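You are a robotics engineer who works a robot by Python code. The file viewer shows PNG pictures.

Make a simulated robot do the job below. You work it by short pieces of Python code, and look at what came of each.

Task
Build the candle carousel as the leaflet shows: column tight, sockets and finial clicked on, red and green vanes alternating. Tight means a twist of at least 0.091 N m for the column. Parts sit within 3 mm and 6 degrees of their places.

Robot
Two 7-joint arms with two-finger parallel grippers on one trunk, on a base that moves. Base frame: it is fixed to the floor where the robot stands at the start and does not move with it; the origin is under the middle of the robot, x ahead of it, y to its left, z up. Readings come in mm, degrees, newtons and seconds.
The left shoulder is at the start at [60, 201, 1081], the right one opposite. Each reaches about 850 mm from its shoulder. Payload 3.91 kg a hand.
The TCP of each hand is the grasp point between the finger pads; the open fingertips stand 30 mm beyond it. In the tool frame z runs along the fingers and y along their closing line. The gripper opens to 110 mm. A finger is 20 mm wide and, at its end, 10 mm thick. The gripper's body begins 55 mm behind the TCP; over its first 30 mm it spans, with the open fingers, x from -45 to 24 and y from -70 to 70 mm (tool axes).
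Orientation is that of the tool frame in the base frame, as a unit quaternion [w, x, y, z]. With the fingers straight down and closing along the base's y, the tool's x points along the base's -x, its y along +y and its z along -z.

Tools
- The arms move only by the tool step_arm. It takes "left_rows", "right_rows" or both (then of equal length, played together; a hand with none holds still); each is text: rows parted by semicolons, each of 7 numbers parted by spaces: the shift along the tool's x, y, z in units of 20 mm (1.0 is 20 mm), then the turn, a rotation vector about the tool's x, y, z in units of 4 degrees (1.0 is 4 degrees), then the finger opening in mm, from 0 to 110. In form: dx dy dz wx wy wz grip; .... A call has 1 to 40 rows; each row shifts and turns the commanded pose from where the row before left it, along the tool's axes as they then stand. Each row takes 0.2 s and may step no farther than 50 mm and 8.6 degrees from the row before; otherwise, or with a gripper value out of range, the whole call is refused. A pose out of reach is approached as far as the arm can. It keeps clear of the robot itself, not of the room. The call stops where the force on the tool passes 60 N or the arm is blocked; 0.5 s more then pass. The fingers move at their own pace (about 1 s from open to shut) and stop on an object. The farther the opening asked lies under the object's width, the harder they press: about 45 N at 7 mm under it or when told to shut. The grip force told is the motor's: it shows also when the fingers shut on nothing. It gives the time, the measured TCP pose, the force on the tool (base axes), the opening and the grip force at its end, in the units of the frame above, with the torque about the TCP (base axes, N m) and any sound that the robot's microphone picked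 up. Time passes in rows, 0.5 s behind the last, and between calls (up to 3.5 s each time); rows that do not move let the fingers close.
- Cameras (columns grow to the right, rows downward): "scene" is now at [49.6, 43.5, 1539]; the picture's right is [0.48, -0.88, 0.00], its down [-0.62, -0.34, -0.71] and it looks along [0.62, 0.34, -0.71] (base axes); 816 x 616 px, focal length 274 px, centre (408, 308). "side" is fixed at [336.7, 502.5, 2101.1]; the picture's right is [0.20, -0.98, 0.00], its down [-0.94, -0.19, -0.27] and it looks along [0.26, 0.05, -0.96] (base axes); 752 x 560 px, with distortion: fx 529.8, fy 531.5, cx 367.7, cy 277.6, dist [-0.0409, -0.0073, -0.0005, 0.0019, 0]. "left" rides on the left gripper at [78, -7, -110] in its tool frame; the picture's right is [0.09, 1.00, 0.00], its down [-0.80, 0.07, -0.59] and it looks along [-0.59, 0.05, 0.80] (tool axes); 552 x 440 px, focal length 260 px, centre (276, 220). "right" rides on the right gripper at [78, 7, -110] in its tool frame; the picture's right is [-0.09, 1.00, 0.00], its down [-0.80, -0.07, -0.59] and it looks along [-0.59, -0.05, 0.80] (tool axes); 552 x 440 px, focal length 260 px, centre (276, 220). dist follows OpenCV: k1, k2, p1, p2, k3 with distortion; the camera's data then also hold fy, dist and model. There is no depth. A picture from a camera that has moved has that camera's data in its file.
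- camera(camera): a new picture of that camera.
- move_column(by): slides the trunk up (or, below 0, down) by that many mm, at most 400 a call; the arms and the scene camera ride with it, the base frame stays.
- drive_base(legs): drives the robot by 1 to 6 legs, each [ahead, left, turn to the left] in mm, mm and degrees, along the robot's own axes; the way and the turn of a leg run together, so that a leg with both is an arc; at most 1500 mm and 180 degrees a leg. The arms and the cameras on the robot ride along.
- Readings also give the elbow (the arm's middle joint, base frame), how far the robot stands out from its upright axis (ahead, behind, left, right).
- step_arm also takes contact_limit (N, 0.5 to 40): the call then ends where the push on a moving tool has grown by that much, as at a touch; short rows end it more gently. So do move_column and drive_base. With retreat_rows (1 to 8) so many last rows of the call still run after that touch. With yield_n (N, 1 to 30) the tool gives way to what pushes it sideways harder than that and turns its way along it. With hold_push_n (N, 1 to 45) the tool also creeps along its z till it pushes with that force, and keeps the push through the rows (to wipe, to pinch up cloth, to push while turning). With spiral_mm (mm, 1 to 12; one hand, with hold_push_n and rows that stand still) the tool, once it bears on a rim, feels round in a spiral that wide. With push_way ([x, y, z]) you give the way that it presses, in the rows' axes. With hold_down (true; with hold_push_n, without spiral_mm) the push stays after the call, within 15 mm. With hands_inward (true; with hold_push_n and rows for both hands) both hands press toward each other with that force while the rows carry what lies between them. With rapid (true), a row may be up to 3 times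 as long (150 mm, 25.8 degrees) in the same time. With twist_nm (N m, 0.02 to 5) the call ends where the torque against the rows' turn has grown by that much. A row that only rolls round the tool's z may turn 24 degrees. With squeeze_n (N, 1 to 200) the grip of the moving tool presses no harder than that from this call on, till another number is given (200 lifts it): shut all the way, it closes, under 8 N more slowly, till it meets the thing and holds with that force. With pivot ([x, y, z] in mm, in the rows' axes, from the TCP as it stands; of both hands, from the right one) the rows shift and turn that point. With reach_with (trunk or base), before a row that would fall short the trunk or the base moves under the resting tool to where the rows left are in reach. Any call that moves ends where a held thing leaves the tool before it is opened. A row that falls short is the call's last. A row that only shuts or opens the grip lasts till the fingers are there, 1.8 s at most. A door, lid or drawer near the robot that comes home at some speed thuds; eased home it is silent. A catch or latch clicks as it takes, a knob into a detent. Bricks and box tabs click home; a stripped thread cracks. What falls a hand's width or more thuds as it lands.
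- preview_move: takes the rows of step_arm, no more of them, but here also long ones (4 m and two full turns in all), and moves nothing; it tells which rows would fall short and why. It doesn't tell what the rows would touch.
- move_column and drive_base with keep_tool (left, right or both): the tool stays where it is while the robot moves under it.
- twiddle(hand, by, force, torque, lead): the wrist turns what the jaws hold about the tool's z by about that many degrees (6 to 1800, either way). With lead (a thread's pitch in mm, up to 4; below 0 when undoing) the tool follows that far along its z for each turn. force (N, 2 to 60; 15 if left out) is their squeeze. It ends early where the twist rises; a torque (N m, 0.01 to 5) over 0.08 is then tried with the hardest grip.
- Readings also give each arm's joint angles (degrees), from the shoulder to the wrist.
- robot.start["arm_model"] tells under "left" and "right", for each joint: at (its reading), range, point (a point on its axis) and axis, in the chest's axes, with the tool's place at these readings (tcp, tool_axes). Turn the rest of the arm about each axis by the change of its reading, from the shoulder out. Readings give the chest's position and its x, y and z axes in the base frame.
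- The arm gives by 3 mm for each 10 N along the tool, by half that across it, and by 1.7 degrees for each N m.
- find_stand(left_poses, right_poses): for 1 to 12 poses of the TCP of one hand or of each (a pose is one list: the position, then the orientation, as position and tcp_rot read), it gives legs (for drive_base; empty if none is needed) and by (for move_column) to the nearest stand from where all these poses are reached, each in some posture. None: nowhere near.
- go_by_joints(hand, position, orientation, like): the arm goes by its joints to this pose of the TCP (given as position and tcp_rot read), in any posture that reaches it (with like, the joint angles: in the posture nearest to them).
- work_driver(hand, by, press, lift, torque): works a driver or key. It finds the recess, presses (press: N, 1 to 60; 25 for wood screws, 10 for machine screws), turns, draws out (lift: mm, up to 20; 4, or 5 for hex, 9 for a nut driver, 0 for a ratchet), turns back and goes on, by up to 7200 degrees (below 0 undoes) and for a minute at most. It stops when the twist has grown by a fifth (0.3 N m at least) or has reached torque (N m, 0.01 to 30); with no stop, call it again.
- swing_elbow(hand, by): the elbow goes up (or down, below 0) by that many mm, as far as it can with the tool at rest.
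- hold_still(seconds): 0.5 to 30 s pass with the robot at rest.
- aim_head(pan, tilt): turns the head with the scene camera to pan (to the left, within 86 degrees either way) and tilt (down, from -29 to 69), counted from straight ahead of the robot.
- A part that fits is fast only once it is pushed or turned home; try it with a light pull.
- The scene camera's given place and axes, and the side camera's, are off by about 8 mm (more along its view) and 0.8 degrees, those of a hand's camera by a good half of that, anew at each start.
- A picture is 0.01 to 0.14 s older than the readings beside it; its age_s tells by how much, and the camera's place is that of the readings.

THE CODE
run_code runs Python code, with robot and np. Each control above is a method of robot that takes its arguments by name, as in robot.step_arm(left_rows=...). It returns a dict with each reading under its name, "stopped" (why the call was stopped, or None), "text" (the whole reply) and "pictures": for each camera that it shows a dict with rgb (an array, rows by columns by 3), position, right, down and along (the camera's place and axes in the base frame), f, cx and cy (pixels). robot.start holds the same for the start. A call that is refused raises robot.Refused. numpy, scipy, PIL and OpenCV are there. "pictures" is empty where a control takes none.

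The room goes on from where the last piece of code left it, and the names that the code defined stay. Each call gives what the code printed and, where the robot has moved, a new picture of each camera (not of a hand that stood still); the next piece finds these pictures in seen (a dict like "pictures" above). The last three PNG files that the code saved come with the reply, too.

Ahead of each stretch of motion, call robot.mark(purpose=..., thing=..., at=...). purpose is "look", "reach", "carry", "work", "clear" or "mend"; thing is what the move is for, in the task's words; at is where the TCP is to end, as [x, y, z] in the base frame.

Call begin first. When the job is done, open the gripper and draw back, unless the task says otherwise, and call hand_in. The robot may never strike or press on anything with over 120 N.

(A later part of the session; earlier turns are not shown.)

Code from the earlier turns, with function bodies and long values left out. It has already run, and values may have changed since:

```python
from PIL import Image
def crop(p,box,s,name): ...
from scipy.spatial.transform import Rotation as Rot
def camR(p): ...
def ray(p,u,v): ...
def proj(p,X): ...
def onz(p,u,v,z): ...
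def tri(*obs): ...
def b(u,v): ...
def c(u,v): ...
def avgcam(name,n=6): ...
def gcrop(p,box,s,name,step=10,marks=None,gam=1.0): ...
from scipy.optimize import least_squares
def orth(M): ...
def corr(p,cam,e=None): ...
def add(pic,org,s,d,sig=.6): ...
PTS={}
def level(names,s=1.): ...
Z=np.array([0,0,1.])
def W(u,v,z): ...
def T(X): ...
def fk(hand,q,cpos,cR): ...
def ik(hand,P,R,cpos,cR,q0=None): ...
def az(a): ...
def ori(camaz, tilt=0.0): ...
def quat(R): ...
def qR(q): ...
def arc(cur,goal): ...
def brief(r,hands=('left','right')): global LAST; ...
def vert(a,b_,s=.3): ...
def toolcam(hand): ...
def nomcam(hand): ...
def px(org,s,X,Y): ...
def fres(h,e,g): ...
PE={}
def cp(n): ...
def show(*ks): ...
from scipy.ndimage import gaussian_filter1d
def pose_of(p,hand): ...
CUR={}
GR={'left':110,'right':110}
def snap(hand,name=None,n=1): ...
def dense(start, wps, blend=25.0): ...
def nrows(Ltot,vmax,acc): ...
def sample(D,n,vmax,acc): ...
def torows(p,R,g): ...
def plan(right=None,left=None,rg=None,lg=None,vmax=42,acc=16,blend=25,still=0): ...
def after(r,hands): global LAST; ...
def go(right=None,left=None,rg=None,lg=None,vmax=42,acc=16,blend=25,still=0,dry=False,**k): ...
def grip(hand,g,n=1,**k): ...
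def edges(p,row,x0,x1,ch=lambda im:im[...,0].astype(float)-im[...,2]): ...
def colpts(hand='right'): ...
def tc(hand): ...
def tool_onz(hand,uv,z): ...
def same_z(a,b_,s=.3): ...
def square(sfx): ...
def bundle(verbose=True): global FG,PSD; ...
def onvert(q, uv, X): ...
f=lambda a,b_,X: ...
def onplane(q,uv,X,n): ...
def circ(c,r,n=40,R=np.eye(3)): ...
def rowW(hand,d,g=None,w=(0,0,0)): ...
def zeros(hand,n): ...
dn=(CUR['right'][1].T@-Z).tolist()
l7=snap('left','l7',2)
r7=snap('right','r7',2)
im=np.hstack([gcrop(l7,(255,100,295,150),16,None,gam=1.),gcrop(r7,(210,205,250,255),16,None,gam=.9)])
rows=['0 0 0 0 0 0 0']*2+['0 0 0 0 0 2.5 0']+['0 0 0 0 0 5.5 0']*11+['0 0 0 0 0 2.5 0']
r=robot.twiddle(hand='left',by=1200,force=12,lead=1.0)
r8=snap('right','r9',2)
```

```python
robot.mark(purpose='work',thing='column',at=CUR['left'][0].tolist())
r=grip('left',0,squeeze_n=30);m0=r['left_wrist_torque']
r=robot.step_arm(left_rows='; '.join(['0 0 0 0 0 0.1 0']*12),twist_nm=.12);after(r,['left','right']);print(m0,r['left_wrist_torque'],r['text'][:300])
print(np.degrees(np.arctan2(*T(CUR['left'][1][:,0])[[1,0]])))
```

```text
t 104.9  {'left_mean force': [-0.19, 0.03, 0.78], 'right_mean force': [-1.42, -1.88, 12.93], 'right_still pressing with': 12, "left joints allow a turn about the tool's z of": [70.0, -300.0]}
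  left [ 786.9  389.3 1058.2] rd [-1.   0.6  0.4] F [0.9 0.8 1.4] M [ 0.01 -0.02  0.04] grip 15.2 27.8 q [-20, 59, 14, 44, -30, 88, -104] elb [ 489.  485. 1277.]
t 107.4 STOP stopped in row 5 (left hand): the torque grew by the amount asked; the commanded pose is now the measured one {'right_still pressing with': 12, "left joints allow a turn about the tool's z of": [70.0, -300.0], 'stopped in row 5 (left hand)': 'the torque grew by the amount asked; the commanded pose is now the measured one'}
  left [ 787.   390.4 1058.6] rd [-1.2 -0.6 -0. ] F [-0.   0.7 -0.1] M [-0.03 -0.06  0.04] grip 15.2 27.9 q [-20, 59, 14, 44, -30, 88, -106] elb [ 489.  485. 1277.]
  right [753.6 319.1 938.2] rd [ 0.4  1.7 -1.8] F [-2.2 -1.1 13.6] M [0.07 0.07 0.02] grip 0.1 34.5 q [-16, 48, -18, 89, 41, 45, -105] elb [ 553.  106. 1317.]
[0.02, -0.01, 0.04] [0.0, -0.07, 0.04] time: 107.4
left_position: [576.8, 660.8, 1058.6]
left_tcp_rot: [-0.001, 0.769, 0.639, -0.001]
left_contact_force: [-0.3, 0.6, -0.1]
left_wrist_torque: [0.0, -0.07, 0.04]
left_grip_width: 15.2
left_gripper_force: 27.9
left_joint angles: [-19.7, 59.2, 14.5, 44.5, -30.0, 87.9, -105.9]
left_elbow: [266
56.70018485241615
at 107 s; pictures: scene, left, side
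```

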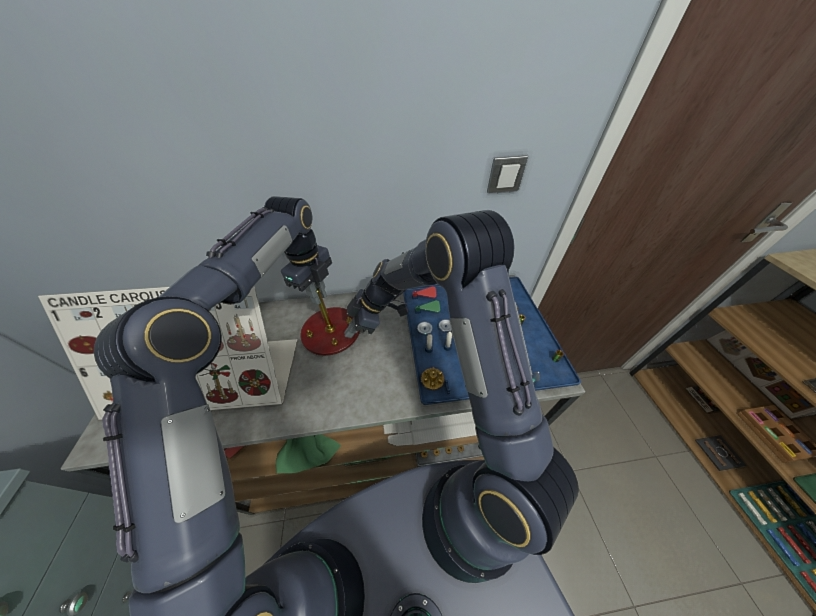

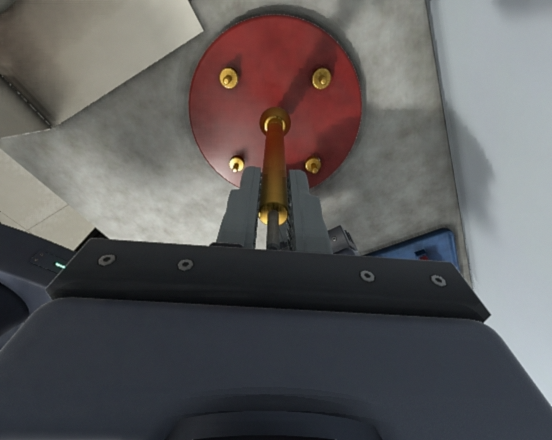

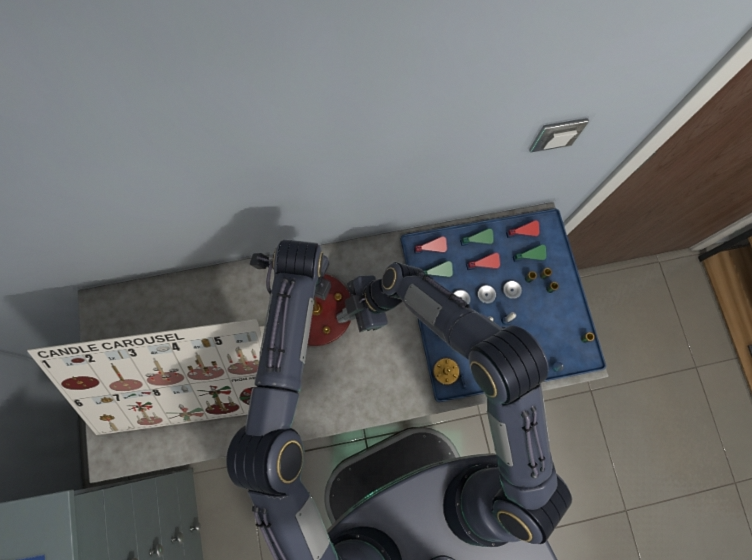

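```python
def at_tip(X,R,zt): return np.array(X,float)-R[:,2]*zt   # TCP so that tool point (0,0,zt) is at X
def both(main,wm,gm,other,wo,go_,delay,vm=(36,12),vo=(20,8),blend=25,dry=False,**k):
    Dm=dense(CUR[main],wm,blend);Do=dense(CUR[other],wo,blend)
    nm=nrows(Dm[0][-1],*vm)+1;no=nrows(Do[0][-1],*vo)+1
    a=torows(*sample(Dm,nm,*vm),gm);b_=['0 0 0 0 0 0 %.1f'%(go_(0,9) if callable(go_) else go_)]*delay+torows(*sample(Do,no,*vo),go_)
    n=max(len(a),len(b_))
    for L in(a,b_): L+=['0 0 0 0 0 0 '+L[-1].split()[-1]]*(n-len(L))
    kw={main+'_rows':'; '.join(a),other+'_rows':'; '.join(b_)}
    if dry: print(n,robot.preview_move(**kw)['text']);return
    r=robot.step_arm(**kw,**k);GR[main]=float(a[-1].split()[-1]);GR[other]=float(b_[-1].split()[-1]);after(r,[main,other]);return r
Pr,Rr=CUR['right'];Pl,Rl=CUR['left']
Rd=ori(320,10);d1=PTS['d1'].copy();d1[2]=915+35
wr=[(Pr+W(0,-20,50),ori(278,30)),(W(750,190,1020),ori(305,14)),(at_tip(d1,Rd,26),Rd)]
RL2=ori(56.7-16.6);tg=W(728,292,Pl[2]+3)
wl=[(Pl+[0,0,7],ori(56.7)),(tg+[0,0,4],RL2),(tg,RL2)]
robot.mark(purpose='mend',thing='base',at=tg.tolist())
r=both('right',wr,54,'left',wl,0,4,blend=18)
r=robot.step_arm(left_rows='; '.join([rowW('left',[0,0,-1.2])]*6),contact_limit=2.5);after(r,['left'])
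l8=snap('left','l8',3);r10=snap('right','r10',3)
gcrop(r10,(170,70,380,250),6,'a.png',step=20,gam=.9,marks=proj(cp('r10'),[PTS[k] for k in('d1','d2','c1','v4')]))
gcrop(l8,(180,5,370,195),6,'b.png',step=20,gam=.9);
```

```text
t 111.1  {"left joints allow a turn about the tool's z of": [70.0, -310.0], "right joints allow a turn about the tool's z of": [350.0, -70.0]}
  right [747.  116.1 972.6] rd [ 0.2  0.7 -1.9] F [-0.4 -0.7  0.8] M [-0.01 -0.03  0.  ] grip 54.2 0.1 q [-14, 36, -28, 89, 4, 62, -136] elb [ 516.   58. 1354.]
  left [ 729.5  290.7 1059.9] rd [-0.5  1.2  0.6] F [  0.1  -0.4 -16.4] M [-0.11  0.    0.  ] grip 15.2 28.3 q [-27, 54, 19, 59, -30, 83, -107] elb [ 463.  459. 1308.]
t 112.2 STOP stopped in row 3 (left hand): the force on the tool changed by as much as was asked; the commanded pose now lies on the row's line, as far along as the tool got {"left joints allow a turn about the tool's z of": [70.0, -310.0], 'stopped in row 3 (left hand)': "the force on the tool changed by as much as was asked; the commanded pose now lies on the row's line, as far along as the tool got"}
  left [ 729.3  290.6 1059.9] rd [-0.5  1.2  0.6] F [  0.9  -0.5 -15.9] M [-0.06  0.02  0.  ] grip 15.2 27.4 q [-27, 54, 19, 60, -30, 83, -107] elb [ 463.  459. 1308.]
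at 112 s; pictures: scene, right, left, side, a.png, b.png
```

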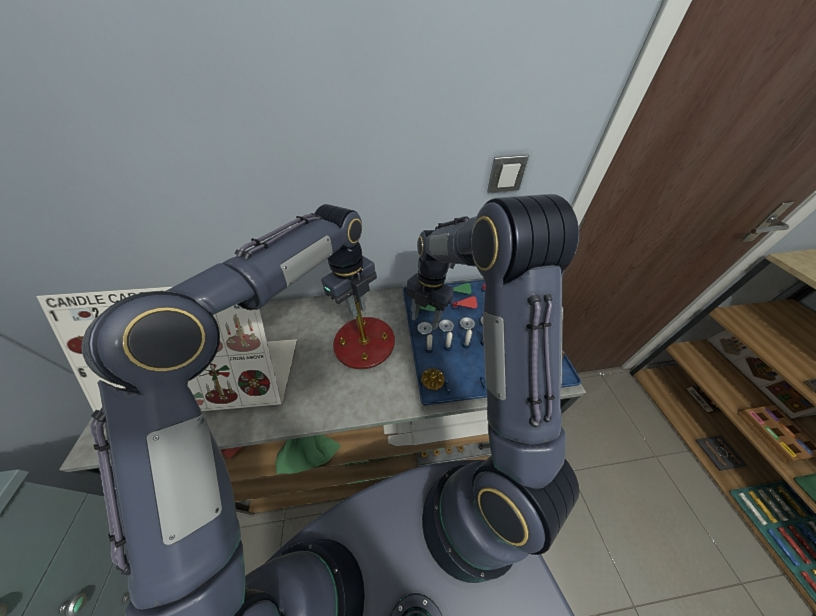

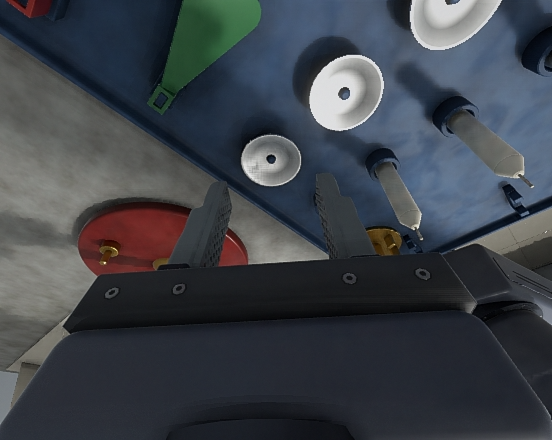

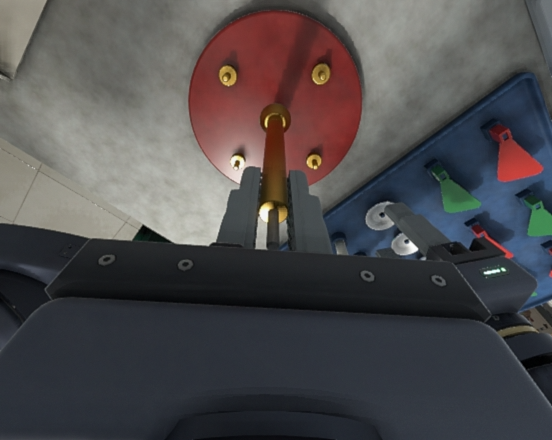

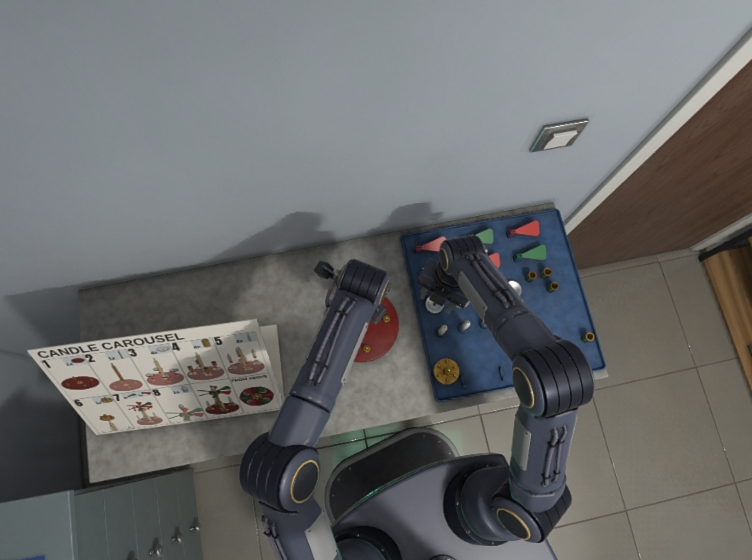

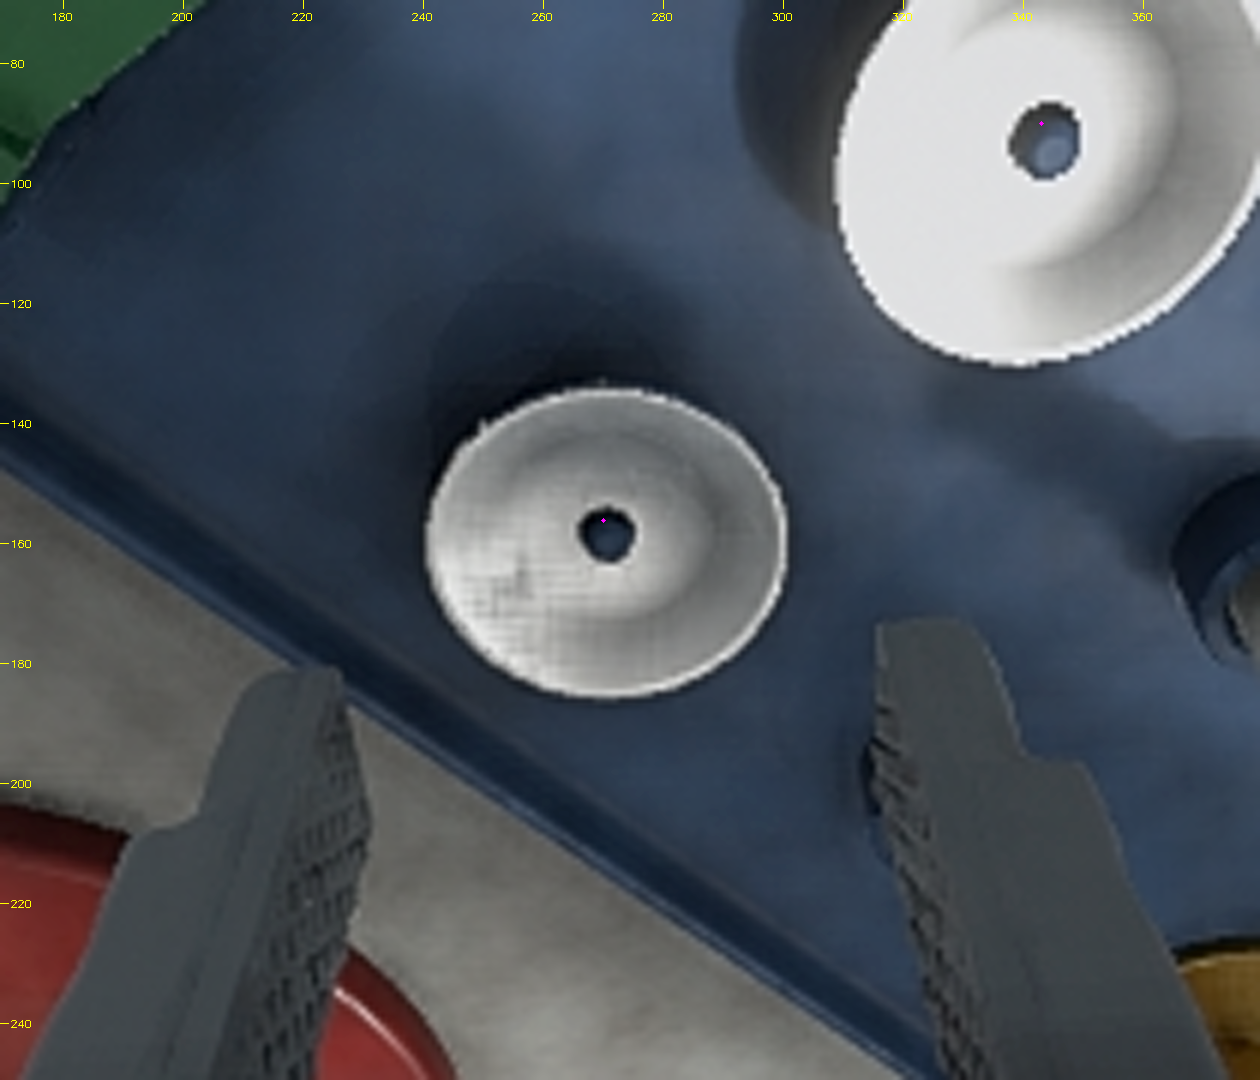

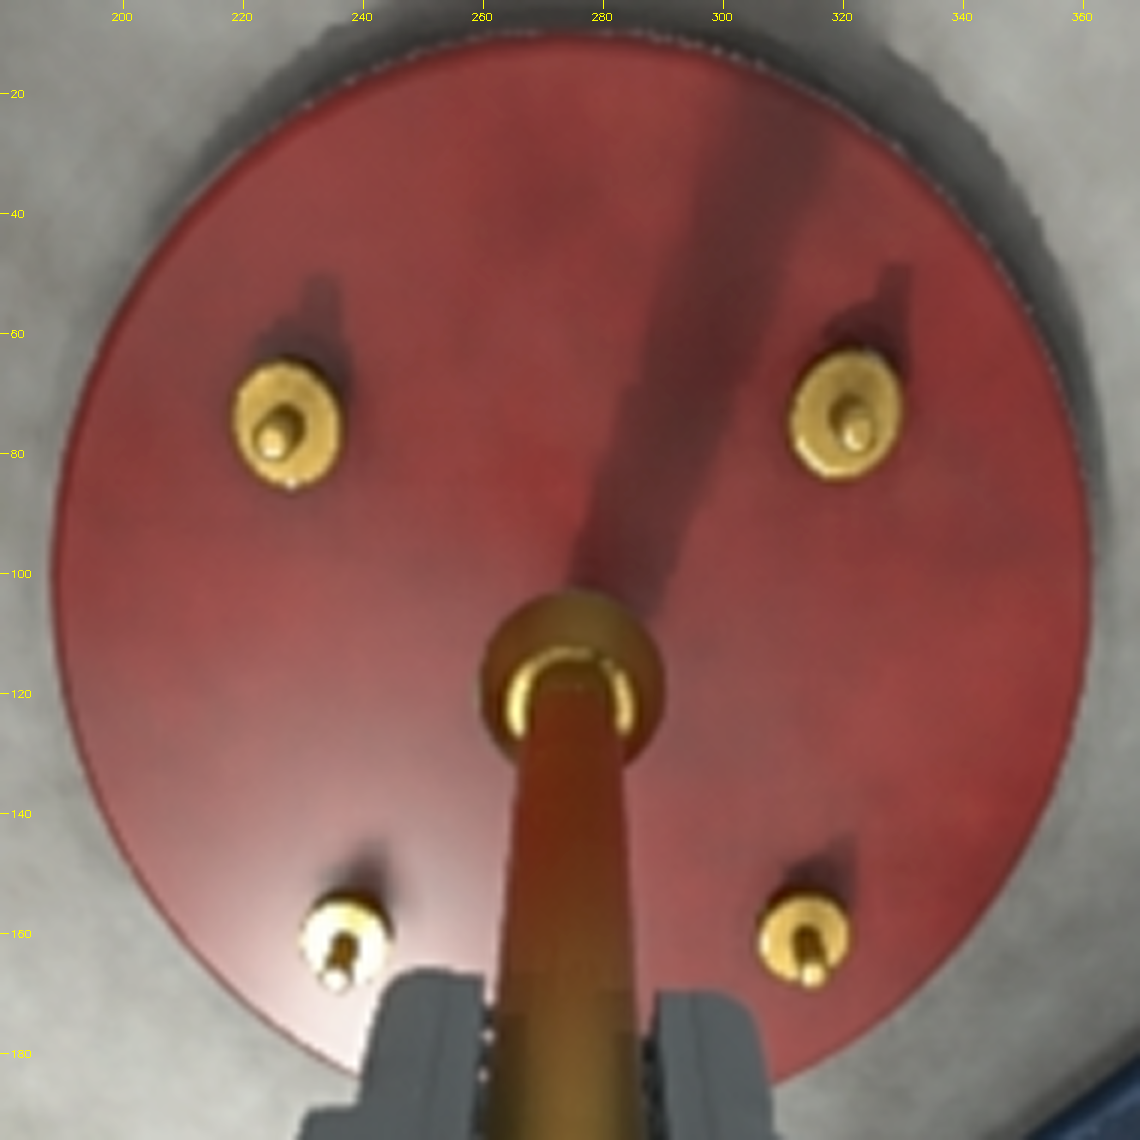

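```python
r=robot.step_arm(left_rows='; '.join([rowW('left',[0,0,-1.0])]*4)+'; '+zeros('left',2));after(r,['left'])
from scipy.ndimage import map_coordinates
def edgepts(q,X,w=4,ch=None,sign=0,closed=True,minmag=6):
    uv=proj(q,X);t=(np.roll(uv,-1,0)-np.roll(uv,1,0)) if closed else np.gradient(uv,axis=0)
    n=np.c_[t[:,1],-t[:,0]];n/=np.linalg.norm(n,axis=1)[:,None]
    if closed and np.mean(np.sum(n*(uv-uv.mean(0)),1))<0: n=-n
    im=q['rgb'].astype(float);im=ch(im)[...,None] if ch else im
    s=np.arange(-w-1,w+1.01,.25);out=[];idx=[]
    for i,(p,nn) in enumerate(zip(uv,n)):
        xy=p+s[:,None]*nn
        if xy.min()<1 or xy[:,0].max()>im.shape[1]-2 or xy[:,1].max()>im.shape[0]-2: continue
        pr=np.array([map_coordinates(im[...,c],[xy[:,1],xy[:,0]],order=1) for c in range(im.shape[2])]).T
        g=gaussian_filter1d(pr,2.5,axis=0,order=1,mode='nearest')*4
        m=np.linalg.norm(g,axis=1) if sign==0 else sign*g.sum(1)
        k=np.argmax(m[4:-4])+4
        if m[k]<minmag or k in(4,len(s)-5): continue
        d=(m[k-1]-m[k+1])/(2*(m[k-1]-2*m[k]+m[k+1])-1e-9);out.append(p+(s[k]+.25*d)*nn);idx.append(i)
    return np.array(out),np.array(idx)
def circres(q,E,C,r):
    # pixel-scaled distance of edge points from the level circle
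    o=np.array(q['position']);D=np.array([ray(q,*e)[1] for e in E]) if 'dist' in q else np.c_[(E[:,0]-q['cx'])/q['f'],(E[:,1]-q['cy'])/q['f'],np.ones(len(E))]@camR(q)
    X=o+D*((C[2]-o[2])/D[:,2])[:,None];d=X[:,:2]-C[:2];L=np.linalg.norm(d,axis=1)
    Y=np.c_[C[:2]+d/L[:,None]*r,np.full(len(E),C[2])];tn=np.c_[-d[:,1]/L,d[:,0]/L,0*L]
    a=np.atleast_2d(proj(q,Y));t=np.atleast_2d(proj(q,Y+.1*tn))-a;t/=np.linalg.norm(t,axis=1)[:,None]
    return (E-a)[:,0]*t[:,1]-(E-a)[:,1]*t[:,0]
def fitcirc(qs,C,r,free='xy',w=(6,3,2),ch=None,sign=0,keep=None,N=60):
    if isinstance(qs,dict): qs=[qs]
    p=np.r_[C,r].astype(float);ii=['xyzr'.index(c) for c in free]
    for ww in w:
        Es=[]
        for q in qs:
            X=circ(p[:3],p[3],N);E,idx=edgepts(q,X,ww,ch,sign)
            if keep is not None and len(E): E=E[keep(q,X[idx],E)]
            Es.append(E)
        def f(x):
            pp=p.copy();pp[ii]=x;return np.concatenate([circres(q,E,pp[:3],pp[3]) for q,E in zip(qs,Es) if len(E)])
        s=least_squares(f,p[ii],loss='cauchy',f_scale=.5 if ww<4 else 1.2);p[ii]=s.x
    return p[:3],p[3],Es,(int((np.abs(s.fun)<.7).sum()),round(float(np.median(np.abs(s.fun))),2))
add('r10',(170,70),6,dict(d1=(607,534),d2=(1045,140)),.5)
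bundle();show('d1','d2','d3','d4')
lum=lambda im:im[...,0]
DR={}
for k,ps in dict(d1=['r10','r1','r0','sd0'],d2=['r10','r1','sd0'],d3=['r1','sd0'],d4=['r2','sd0']).items():
    C,r_,Es,info=fitcirc([cp(p) for p in ps],PTS[k]+[0,0,3],21.5,'xyzr',ch=lum,sign=-1);DR[k]=C;print(k,T(C),r_,info)
C,r_,Es,info=fitcirc(cp('r10'),DR['d1'],21.5,'xyzr',ch=lum,sign=-1);print(T(C),r_,info,PE['r10'])
```

```text
t 113.6  {'left_mean force': [3.39, 1.42, -9.61], 'right_mean force': [0.14, 0.04, -0.01], "left joints allow a turn about the tool's z of": [70.0, -310.0]}
  left [ 729.1  290.9 1060.5] rd [-0.4  1.4  0. ] F [  3.7   0.1 -10.5] M [-0.06  0.1   0.04] grip 15.2 27.9 q [-27, 54, 19, 60, -30, 82, -107] elb [ 468.  460. 1306.]
left [ 1.77  2.73 -1.72  0.05 -0.06  0.04] +- [0.34 0.64 0.82 0.13 0.12 0.09]
right [ 1.65 -2.05 -6.13 -0.    0.29  0.18] +- [0.32 0.62 0.79 0.13 0.11 0.08]
rms 0.27 FG [ 9.34  9.64 30.74  0.86] [np.float64(1.4), np.float64(1.8)]
[('sd0', 'cend', [-1.6, -0.2])]
d1 [745.9 117.2 910.7]; d2 [746.   54.9 910.8]; d3 [746.2  -7.  910.6]; d4 [745.7 -69.4 910.1]; 
d1 [745.53 117.43 914.43] 21.148271177872953 (227, 0.14)
d2 [745.6   55.06 914.6 ] 21.174922336064895 (180, 0.13)
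d3 [745.83  -6.77 914.21] 21.301718613472886 (119, 0.11)
d4 [745.65 -69.12 913.06] 21.1865536672355 (120, 0.12)
[ 816.95   46.33 1065.42] 0.6229902777390055 (60, 0.16) [-0.11 -0.54 -0.17  0.03 -0.   -0.  ]
at 114 s; pictures: scene, side
```

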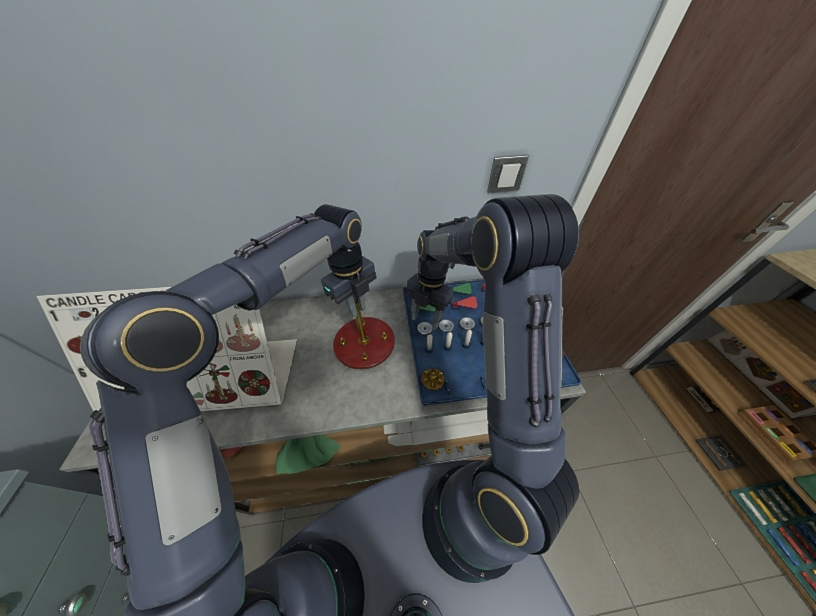

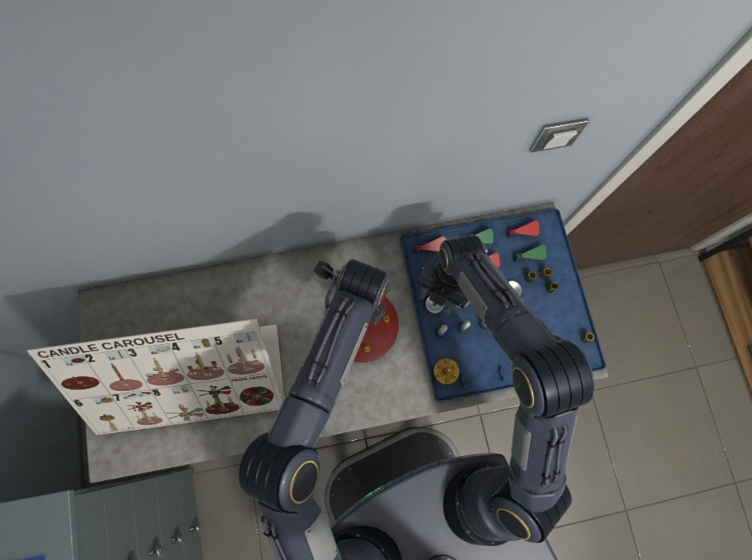

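```python
robot.mark(purpose='clear',thing='base',at=W(520,400,1095).tolist())
r=robot.step_arm(left_rows='; '.join([rowW('left',W(.5,0,-1.4))]*4)+'; '+zeros('left',2));after(r,['left'])
if abs(r['left_mean force'][2])<5:
    r=grip('left',44)
    l9=snap('left','l9',3)
    gcrop(l9,(180,5,370,195),6,'b.png',step=20,gam=.9)
    Pl,Rl=CUR['left']
    wl=[(Pl+55*az(220)+[0,0,6],ori(43)),(W(600,300,1100),ori(105,5)),(W(520,400,1095),ori(155,15))]
    C,_,Es,info=fitcirc(cp('r10'),DR['d1'],21.2,'xy',ch=lum,sign=-1);print(T(C),info)
    C=fitcirc(corr(r10,'right'),C,21.2,'xy',ch=lum,sign=-1)[0];print(T(C))
    Pg=at_tip(C,Rd,24)
    robot.mark(purpose='reach',thing='drip dish',at=Pg.tolist())
    r=both('left',wl,lambda i,n:44 if i<3 else 110,'right',[(Pg,Rd)],54,0,vm=(42,14),vo=(12,4))
    r11=snap('right','r11',2)
    C2,_,Es,info=fitcirc(corr(r11,'right'),C,21.2,'xy',ch=lum,sign=-1);print(CUR['right'][1].T@(C2-CUR['right'][0]),info)
    gcrop(r11,(190,120,360,270),6,'a.png',step=20,gam=.9,marks=Es[0])
```

```text
t 114.9  {'left_mean force': [3.78, 2.01, -0.03], 'right_mean force': [-0.2, 0.07, 0.13], "left joints allow a turn about the tool's z of": [70.0, -310.0]}
  left [ 730.8  292.8 1058.8] rd [-0.2 -1.3  2.2] F [2.9 0.8 1.6] M [-0.06  0.21  0.  ] grip 15.2 28.1 q [-27, 55, 19, 59, -31, 83, -107] elb [ 466.  458. 1303.]
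t 116.8  {'left_mean force': [0.46, 0.85, -4.44], 'right_mean force': [0.12, -0.08, 0.24], "left joints allow a turn about the tool's z of": [70.0, -310.0]}
  left [ 730.5  291.4 1059.8] rd [0.8 0.9 2.2] F [ 0.5 -0.   0.5] M [ 0.01 -0.03  0.02] grip 44.3 0.0 q [-27, 55, 18, 59, -31, 83, -107] elb [ 466.  462. 1304.]
[745.5  117.47 914.43] (60, 0.12)
[744.85 117.95 914.43]
t 121.2  {"left joints allow a turn about the tool's z of": [170.0, -170.0], "right joints allow a turn about the tool's z of": [350.0, -70.0]}
  left [ 519.8  399.6 1086.2] rd [ 1.5 -0.3  1.2] F [-1.2  0.1  0.5] M [ 0.03 -0.01 -0.01] grip 109.8 0.0 q [-33, 4, -1, 119, -18, 53, 1] elb [ 210.  548. 1399.]
  right [749.2 115.4 938.2] rd [-0.9  1.  -1.5] F [ 0.3 -0.   0.7] M [ 0.01 -0.    0.  ] grip 54.2 0.1 q [-11, 40, -27, 90, 5, 57, -137] elb [ 537.   62. 1338.]
[ 1.04  0.35 23.93] (58, 0.24)
at 121 s; pictures: scene, right, left, side, b.png, a.png
```

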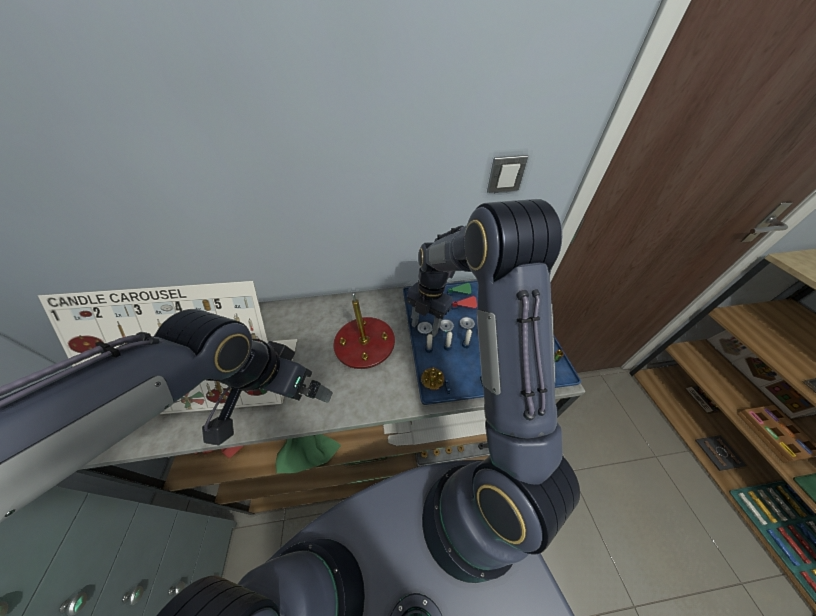

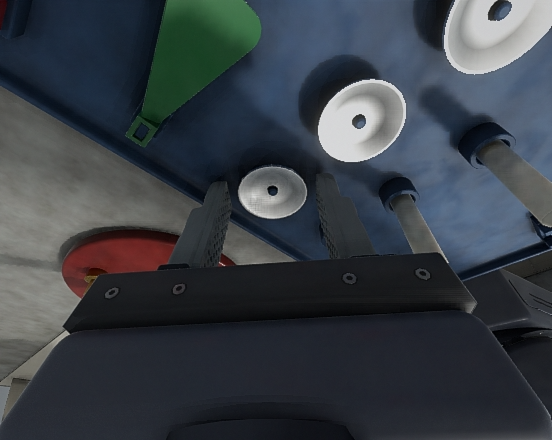

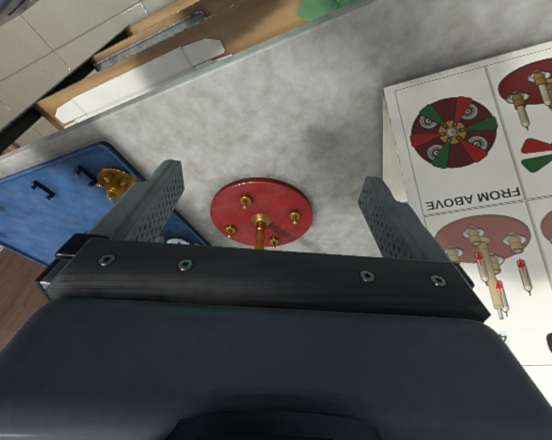

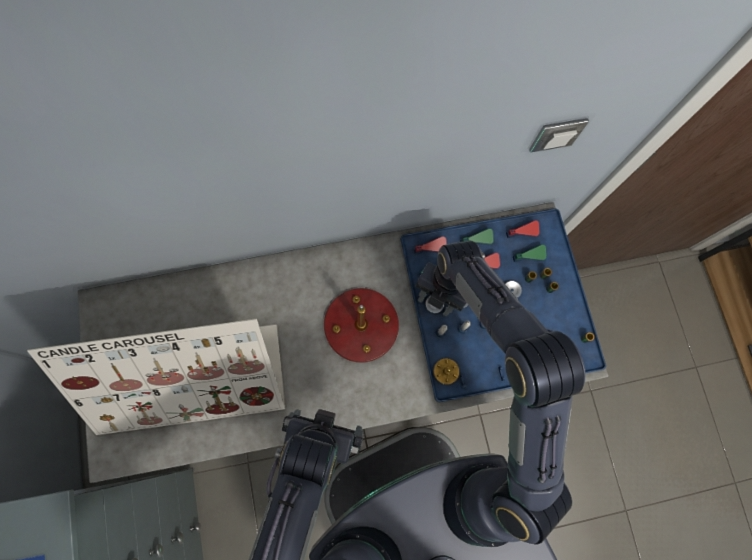

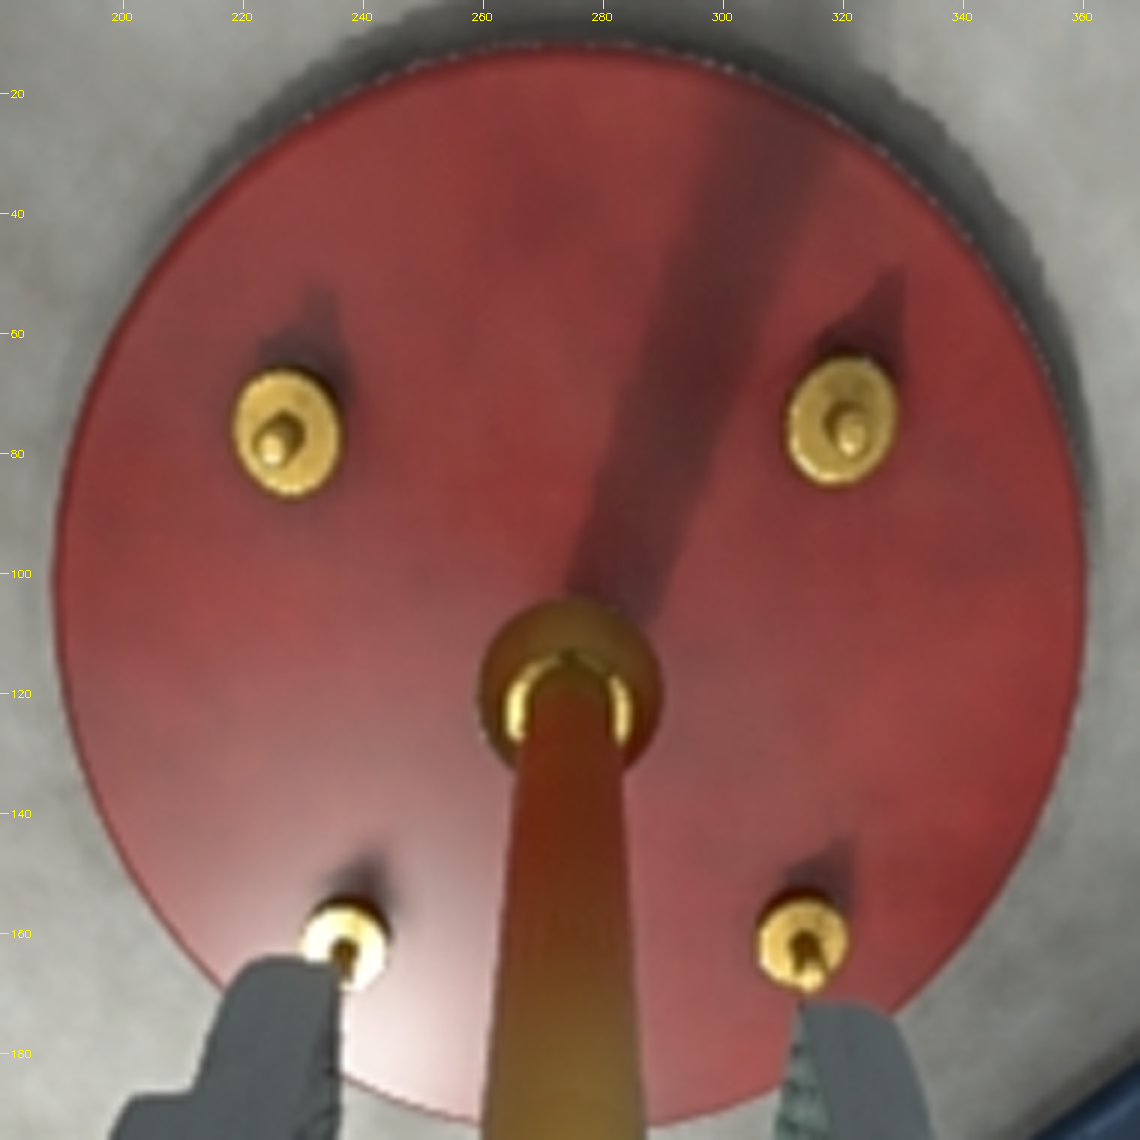

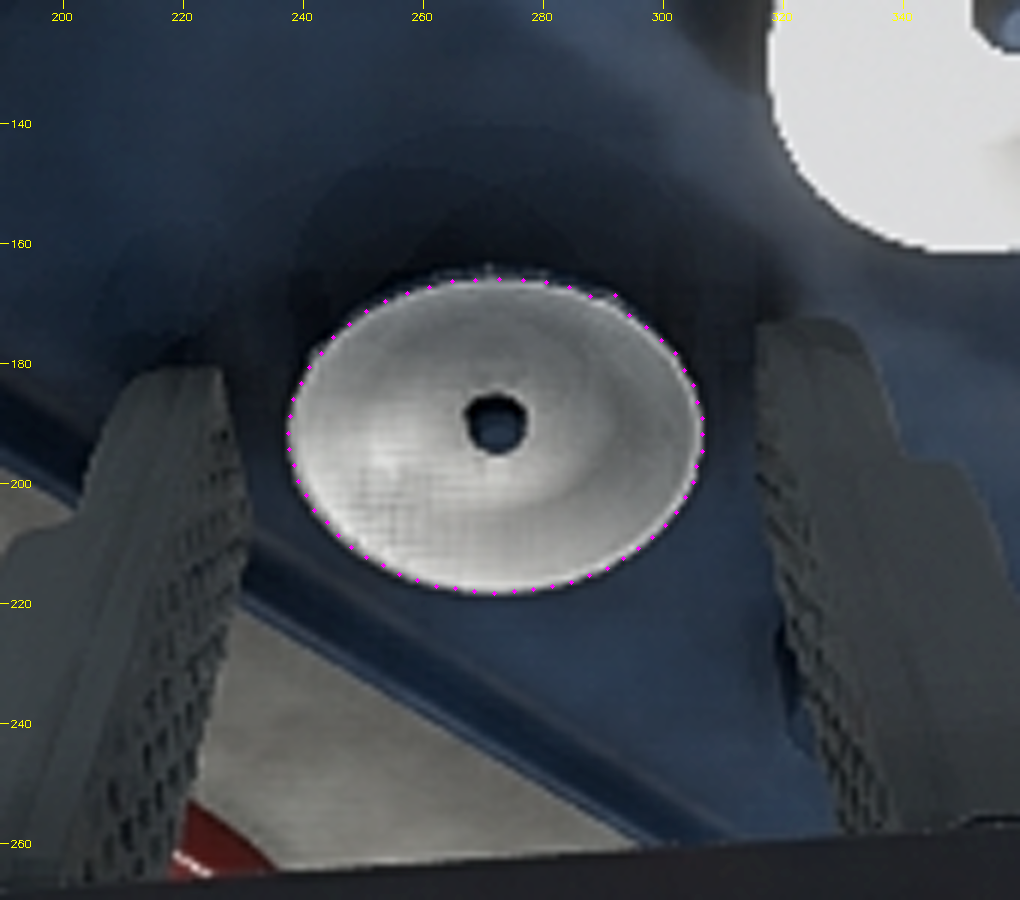

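```python
r=grip('right',0,squeeze_n=12)
r12=snap('right','r12',2);l10=snap('left','l10',3);sd3=snap('side','sd3',2)
ZC=913.8;PR=np.mean([np.linalg.norm((PTS[k+'2']-PTS['boss2'])[:2]) for k in('bR','bF','bL','bN')]);print(PR,PTS['bR2'][2],PTS['pR2'][2])
q=cp('l9');pp={k:onz(q,*px((180,5),6,*xy),ZC) for k,xy in dict(L=(287,431),F=(841,421),N=(345,942),E=(802,942)).items()}
BC=np.mean(list(pp.values()),0);PA=dict(F=0,L=90,N=180,E=270)
yaw=np.mean([(np.degrees(np.arctan2(*T(pp[k]-BC)[[1,0]]))-PA[k]+180)%360-180 for k in pp]);print(T(BC),yaw,[np.linalg.norm(pp[k]-BC).round(1) for k in pp])
def peg(k,z=ZC):
    X=BC+PR*az(PA[k]+yaw);X[2]=z;return X
def toolpic(p,hand='right'):
    q=tc(hand);q['rgb']=p['rgb'];return q
def inhand_circle(p,C0,rad,tilt,free='xyz',hand='right',**k):
    # fit a level circle in a frame that is the tool's, tilted back to level (origin at the TCP)
    R=ori(0,tilt);q0=tc(hand);q=dict(q0,rgb=p['rgb'],position=R@q0['position'],right=R@q0['right'],down=R@q0['down'],along=R@q0['along'])
    C,r_,Es,info=fitcirc(q,R@np.array(C0,float),rad,free,**k);return R.T@C,r_,Es,info
for p in(r11,r12):
    Ct,_,Es,info=inhand_circle(p,[1,0,24],21.2,10,ch=lum,sign=-1,w=(3,2));print(Ct,info)
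gcrop(r12,(190,120,360,270),6,'a.png',step=20,gam=.9,marks=Es[0])
gcrop(l10,(380,50,552,340),4,'b.png',step=0,gam=1.2)
Pr,Rr=CUR['right']
Rp=ori(320,10);pre=at_tip(peg('F',927.5+34+4),Rp,24)
wr=[(Pr+[0,0,45],Rd),(W(790,200,1000),Rd),(pre+[0,0,6]+25*az(290),Rp),(pre,Rp)]
sm=go(right=wr,dry=True,blend=18)
```

```text
t 122.8  {'left_mean force': [0.02, 0.2, 0.02], 'right_mean force': [0.27, -0.24, 0.44], "right joints allow a turn about the tool's z of": [350.0, -70.0]}
  right [748.4 116.2 938.4] rd [-0.2  0.1 -1.7] F [ 0.5 -0.8  1.7] M [0.01 0.02 0.02] grip 41.9 11.3 q [-11, 40, -27, 90, 5, 57, -137] elb [ 537.   62. 1338.]
57.657948751227806 914.0502558180258 927.6374148848762
[732.79 293.42 913.8 ] 0.8114702961905635 [np.float64(57.2), np.float64(57.1), np.float64(56.6), np.float64(57.5)]
[ 0.47  0.31 25.01] (59, 0.12)
[ 0.08  0.08 25.47] (57, 0.18)
8 rows; every row is in reach
at 123 s; pictures: scene, right, side, a.png, b.png
```

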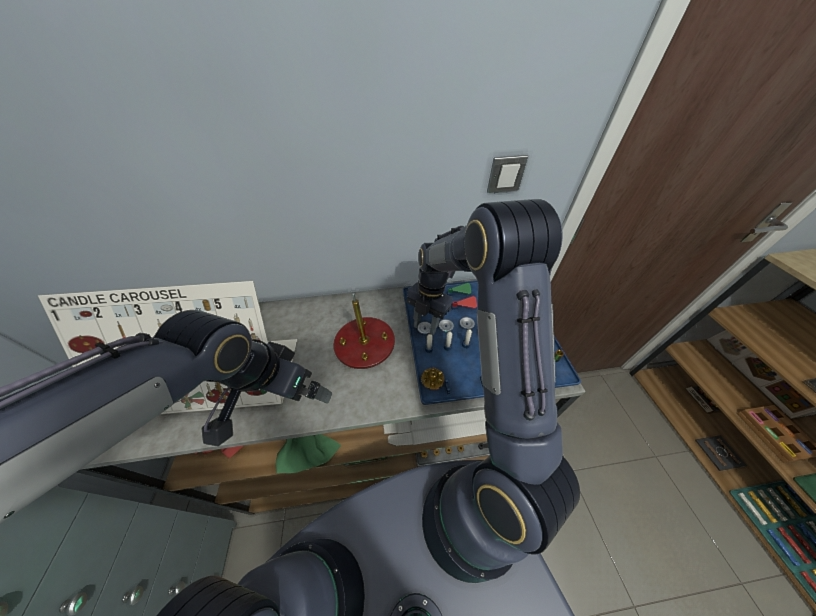

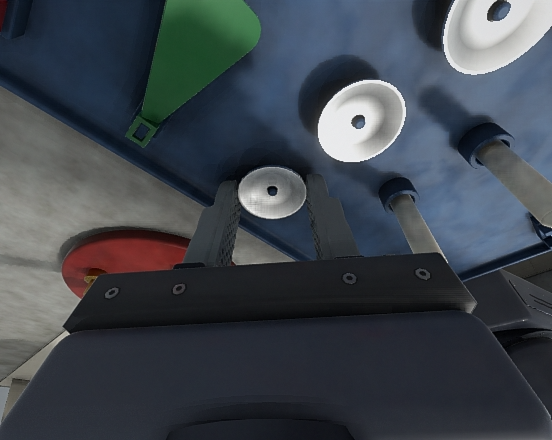

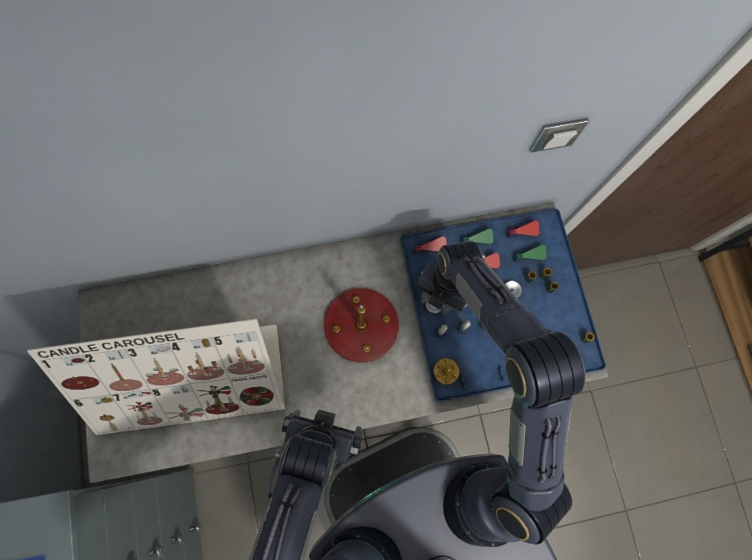

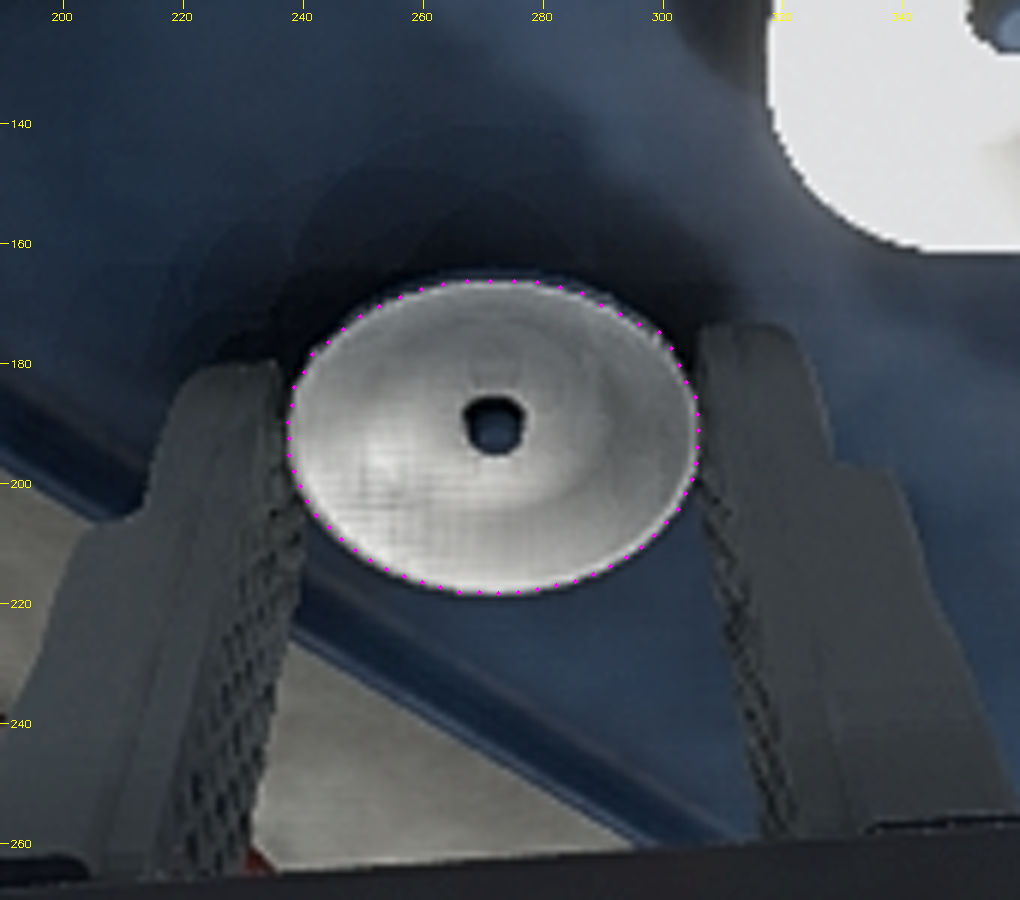

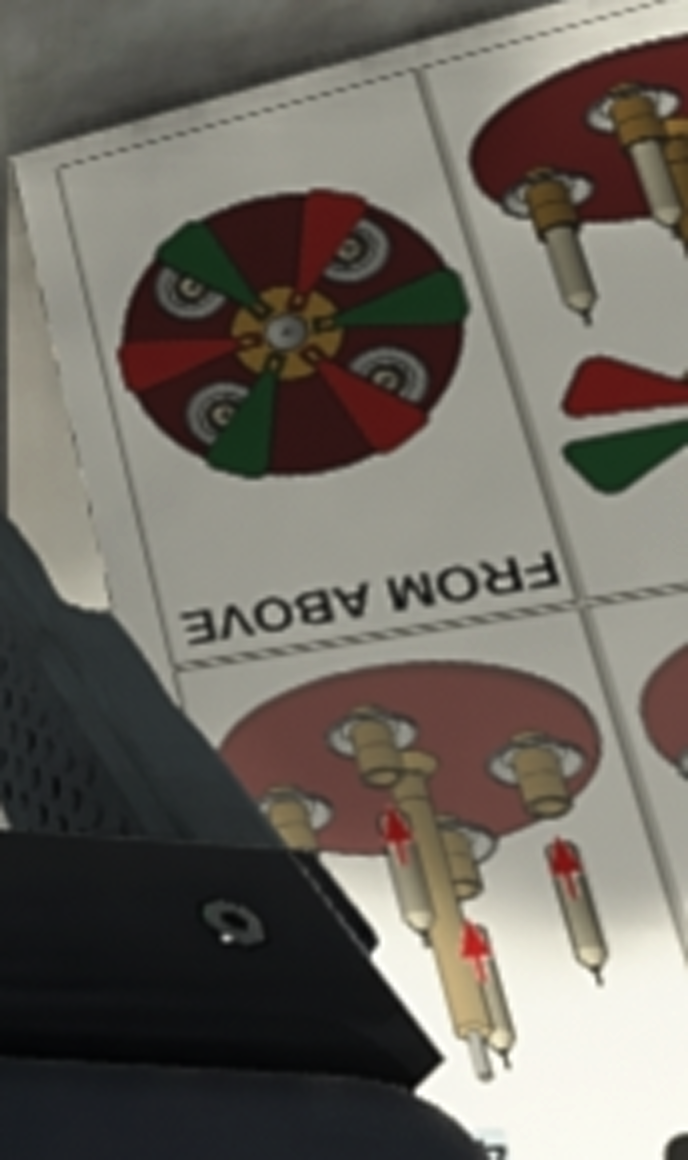

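```python
def seg(a,b_,r,n=12): return np.c_[np.linspace(a,b_,n),np.full(n,r)]
def upright(X,z0,z1,r): return seg([X[0],X[1],z0],[X[0],X[1],z1],r,max(2,int((z1-z0)/6)))
OBST={}
def setcol(): OBST['column']=np.vstack([upright(BC,914,1057,8),upright(BC,1060,1088,3.5)])
setcol()
for k in('c1','c2','c3','c4'): OBST[k]=np.vstack([upright(PTS[k],905,966,7.5),upright(PTS[k],970,978,1)])
for k in('sA','sB','sC','sD'): OBST[k]=upright(PTS[k],905,921,10.5)
OBST['fin']=upright(PTS['fin'],905,936,10)
OBST['leaflet']=np.vstack([seg(W(578,492,897),W(728,485,1158),3,30),seg(W(768,485,897),W(728,485,1158),3,30)])
OBST['wall']=np.array([[*W(958,v,z),0] for v in range(-250,450,15) for z in range(910,1300,15)])
def handdist(P,R,g,pts,hand='right'):
    X=(pts[:,:3]-P)@R;cy=7 if hand=='right' else -7;out={}
    def box(lo,hi): return np.linalg.norm(np.maximum(np.maximum(np.array(lo)-X,X-np.array(hi)),0),axis=1)
    for s in(1,-1):
        y=sorted([s*g/2,s*(g/2+10)]);y2=sorted([s*g/2,s*(g/2+16)])
        out['finger%+d'%s]=np.minimum(box([-10,y[0],8],[10,y[1],30.5]),box([-10,y2[0],-55],[10,y2[1],9]))
    out['body']=box([-24,-68,-110],[24,68,-55]);out['motor']=box([-50,-24,-110],[-24,24,-55])
    out['cam']=np.minimum(box([66,cy-18,-150],[104,cy+18,-100]),box([24,cy-8,-130],[70,cy+8,-108]))
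    out['wrist']=np.minimum(np.hypot(np.maximum(np.hypot(X[:,0],X[:,1])-44,0),np.maximum(np.maximum(X[:,2]+105,-180-X[:,2]),0)),np.linalg.norm(X-[0,0,-205],axis=1)-60)
    return {k:float((v-pts[:,3]).min()) for k,v in out.items()}
def clear(wps,g,hand='right',blend=18,skip=(),start=None,lim=22):
    t,P,Q=dense(start or CUR[hand],wps,blend);Rs=Rot.from_quat(Q).as_matrix();best={}
    for i in list(range(0,len(t),10))+[len(t)-1]:
        for n,pts in OBST.items():
            if n in skip: continue
            for part,d in handdist(P[i],Rs[i],g,pts,hand).items():
                if d<best.get(n,(1e9,))[0]: best[n]=(round(d,1),part,round(i/len(t),2))
    print('clear',{k:v for k,v in best.items() if v[0]<lim});return min(v[0] for v in best.values())
fin_=at_tip(peg('F',918.5),Rp,25)
clear(wr+[(fin_,Rp)],48)
robot.mark(purpose='carry',thing='drip dish',at=fin_.tolist())
r=go(right=wr,blend=18,vmax=36,acc=12,still=1)
r13=snap('right','r13',3)
def pegmarks(q): return proj(q,np.vstack([circ(peg(k),8.1,12) for k in PA]+[[peg(k,927.6) for k in PA]]))
gcrop(r13,(150,60,400,270),5,'a.png',step=20,gam=.9,marks=pegmarks(cp('r13')));
```

```text
clear {'column': (8.0, 'motor', 0.98)}
t 125.7  {"right joints allow a turn about the tool's z of": [310.0, -60.0]}
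  right [794.1 291.2 989.6] rd [-0.1  0.  -0. ] F [-0.1  0.1  0.3] M [ 0.   -0.04  0.03] grip 41.9 10.7 q [-23, 54, -22, 63, 7, 74, -119] elb [ 555.  149. 1304.]
   err [ 0.4 -0.4  0.5] [ 0.1  -0.09  0.34]
at 126 s; pictures: scene, right, side, a.png
```

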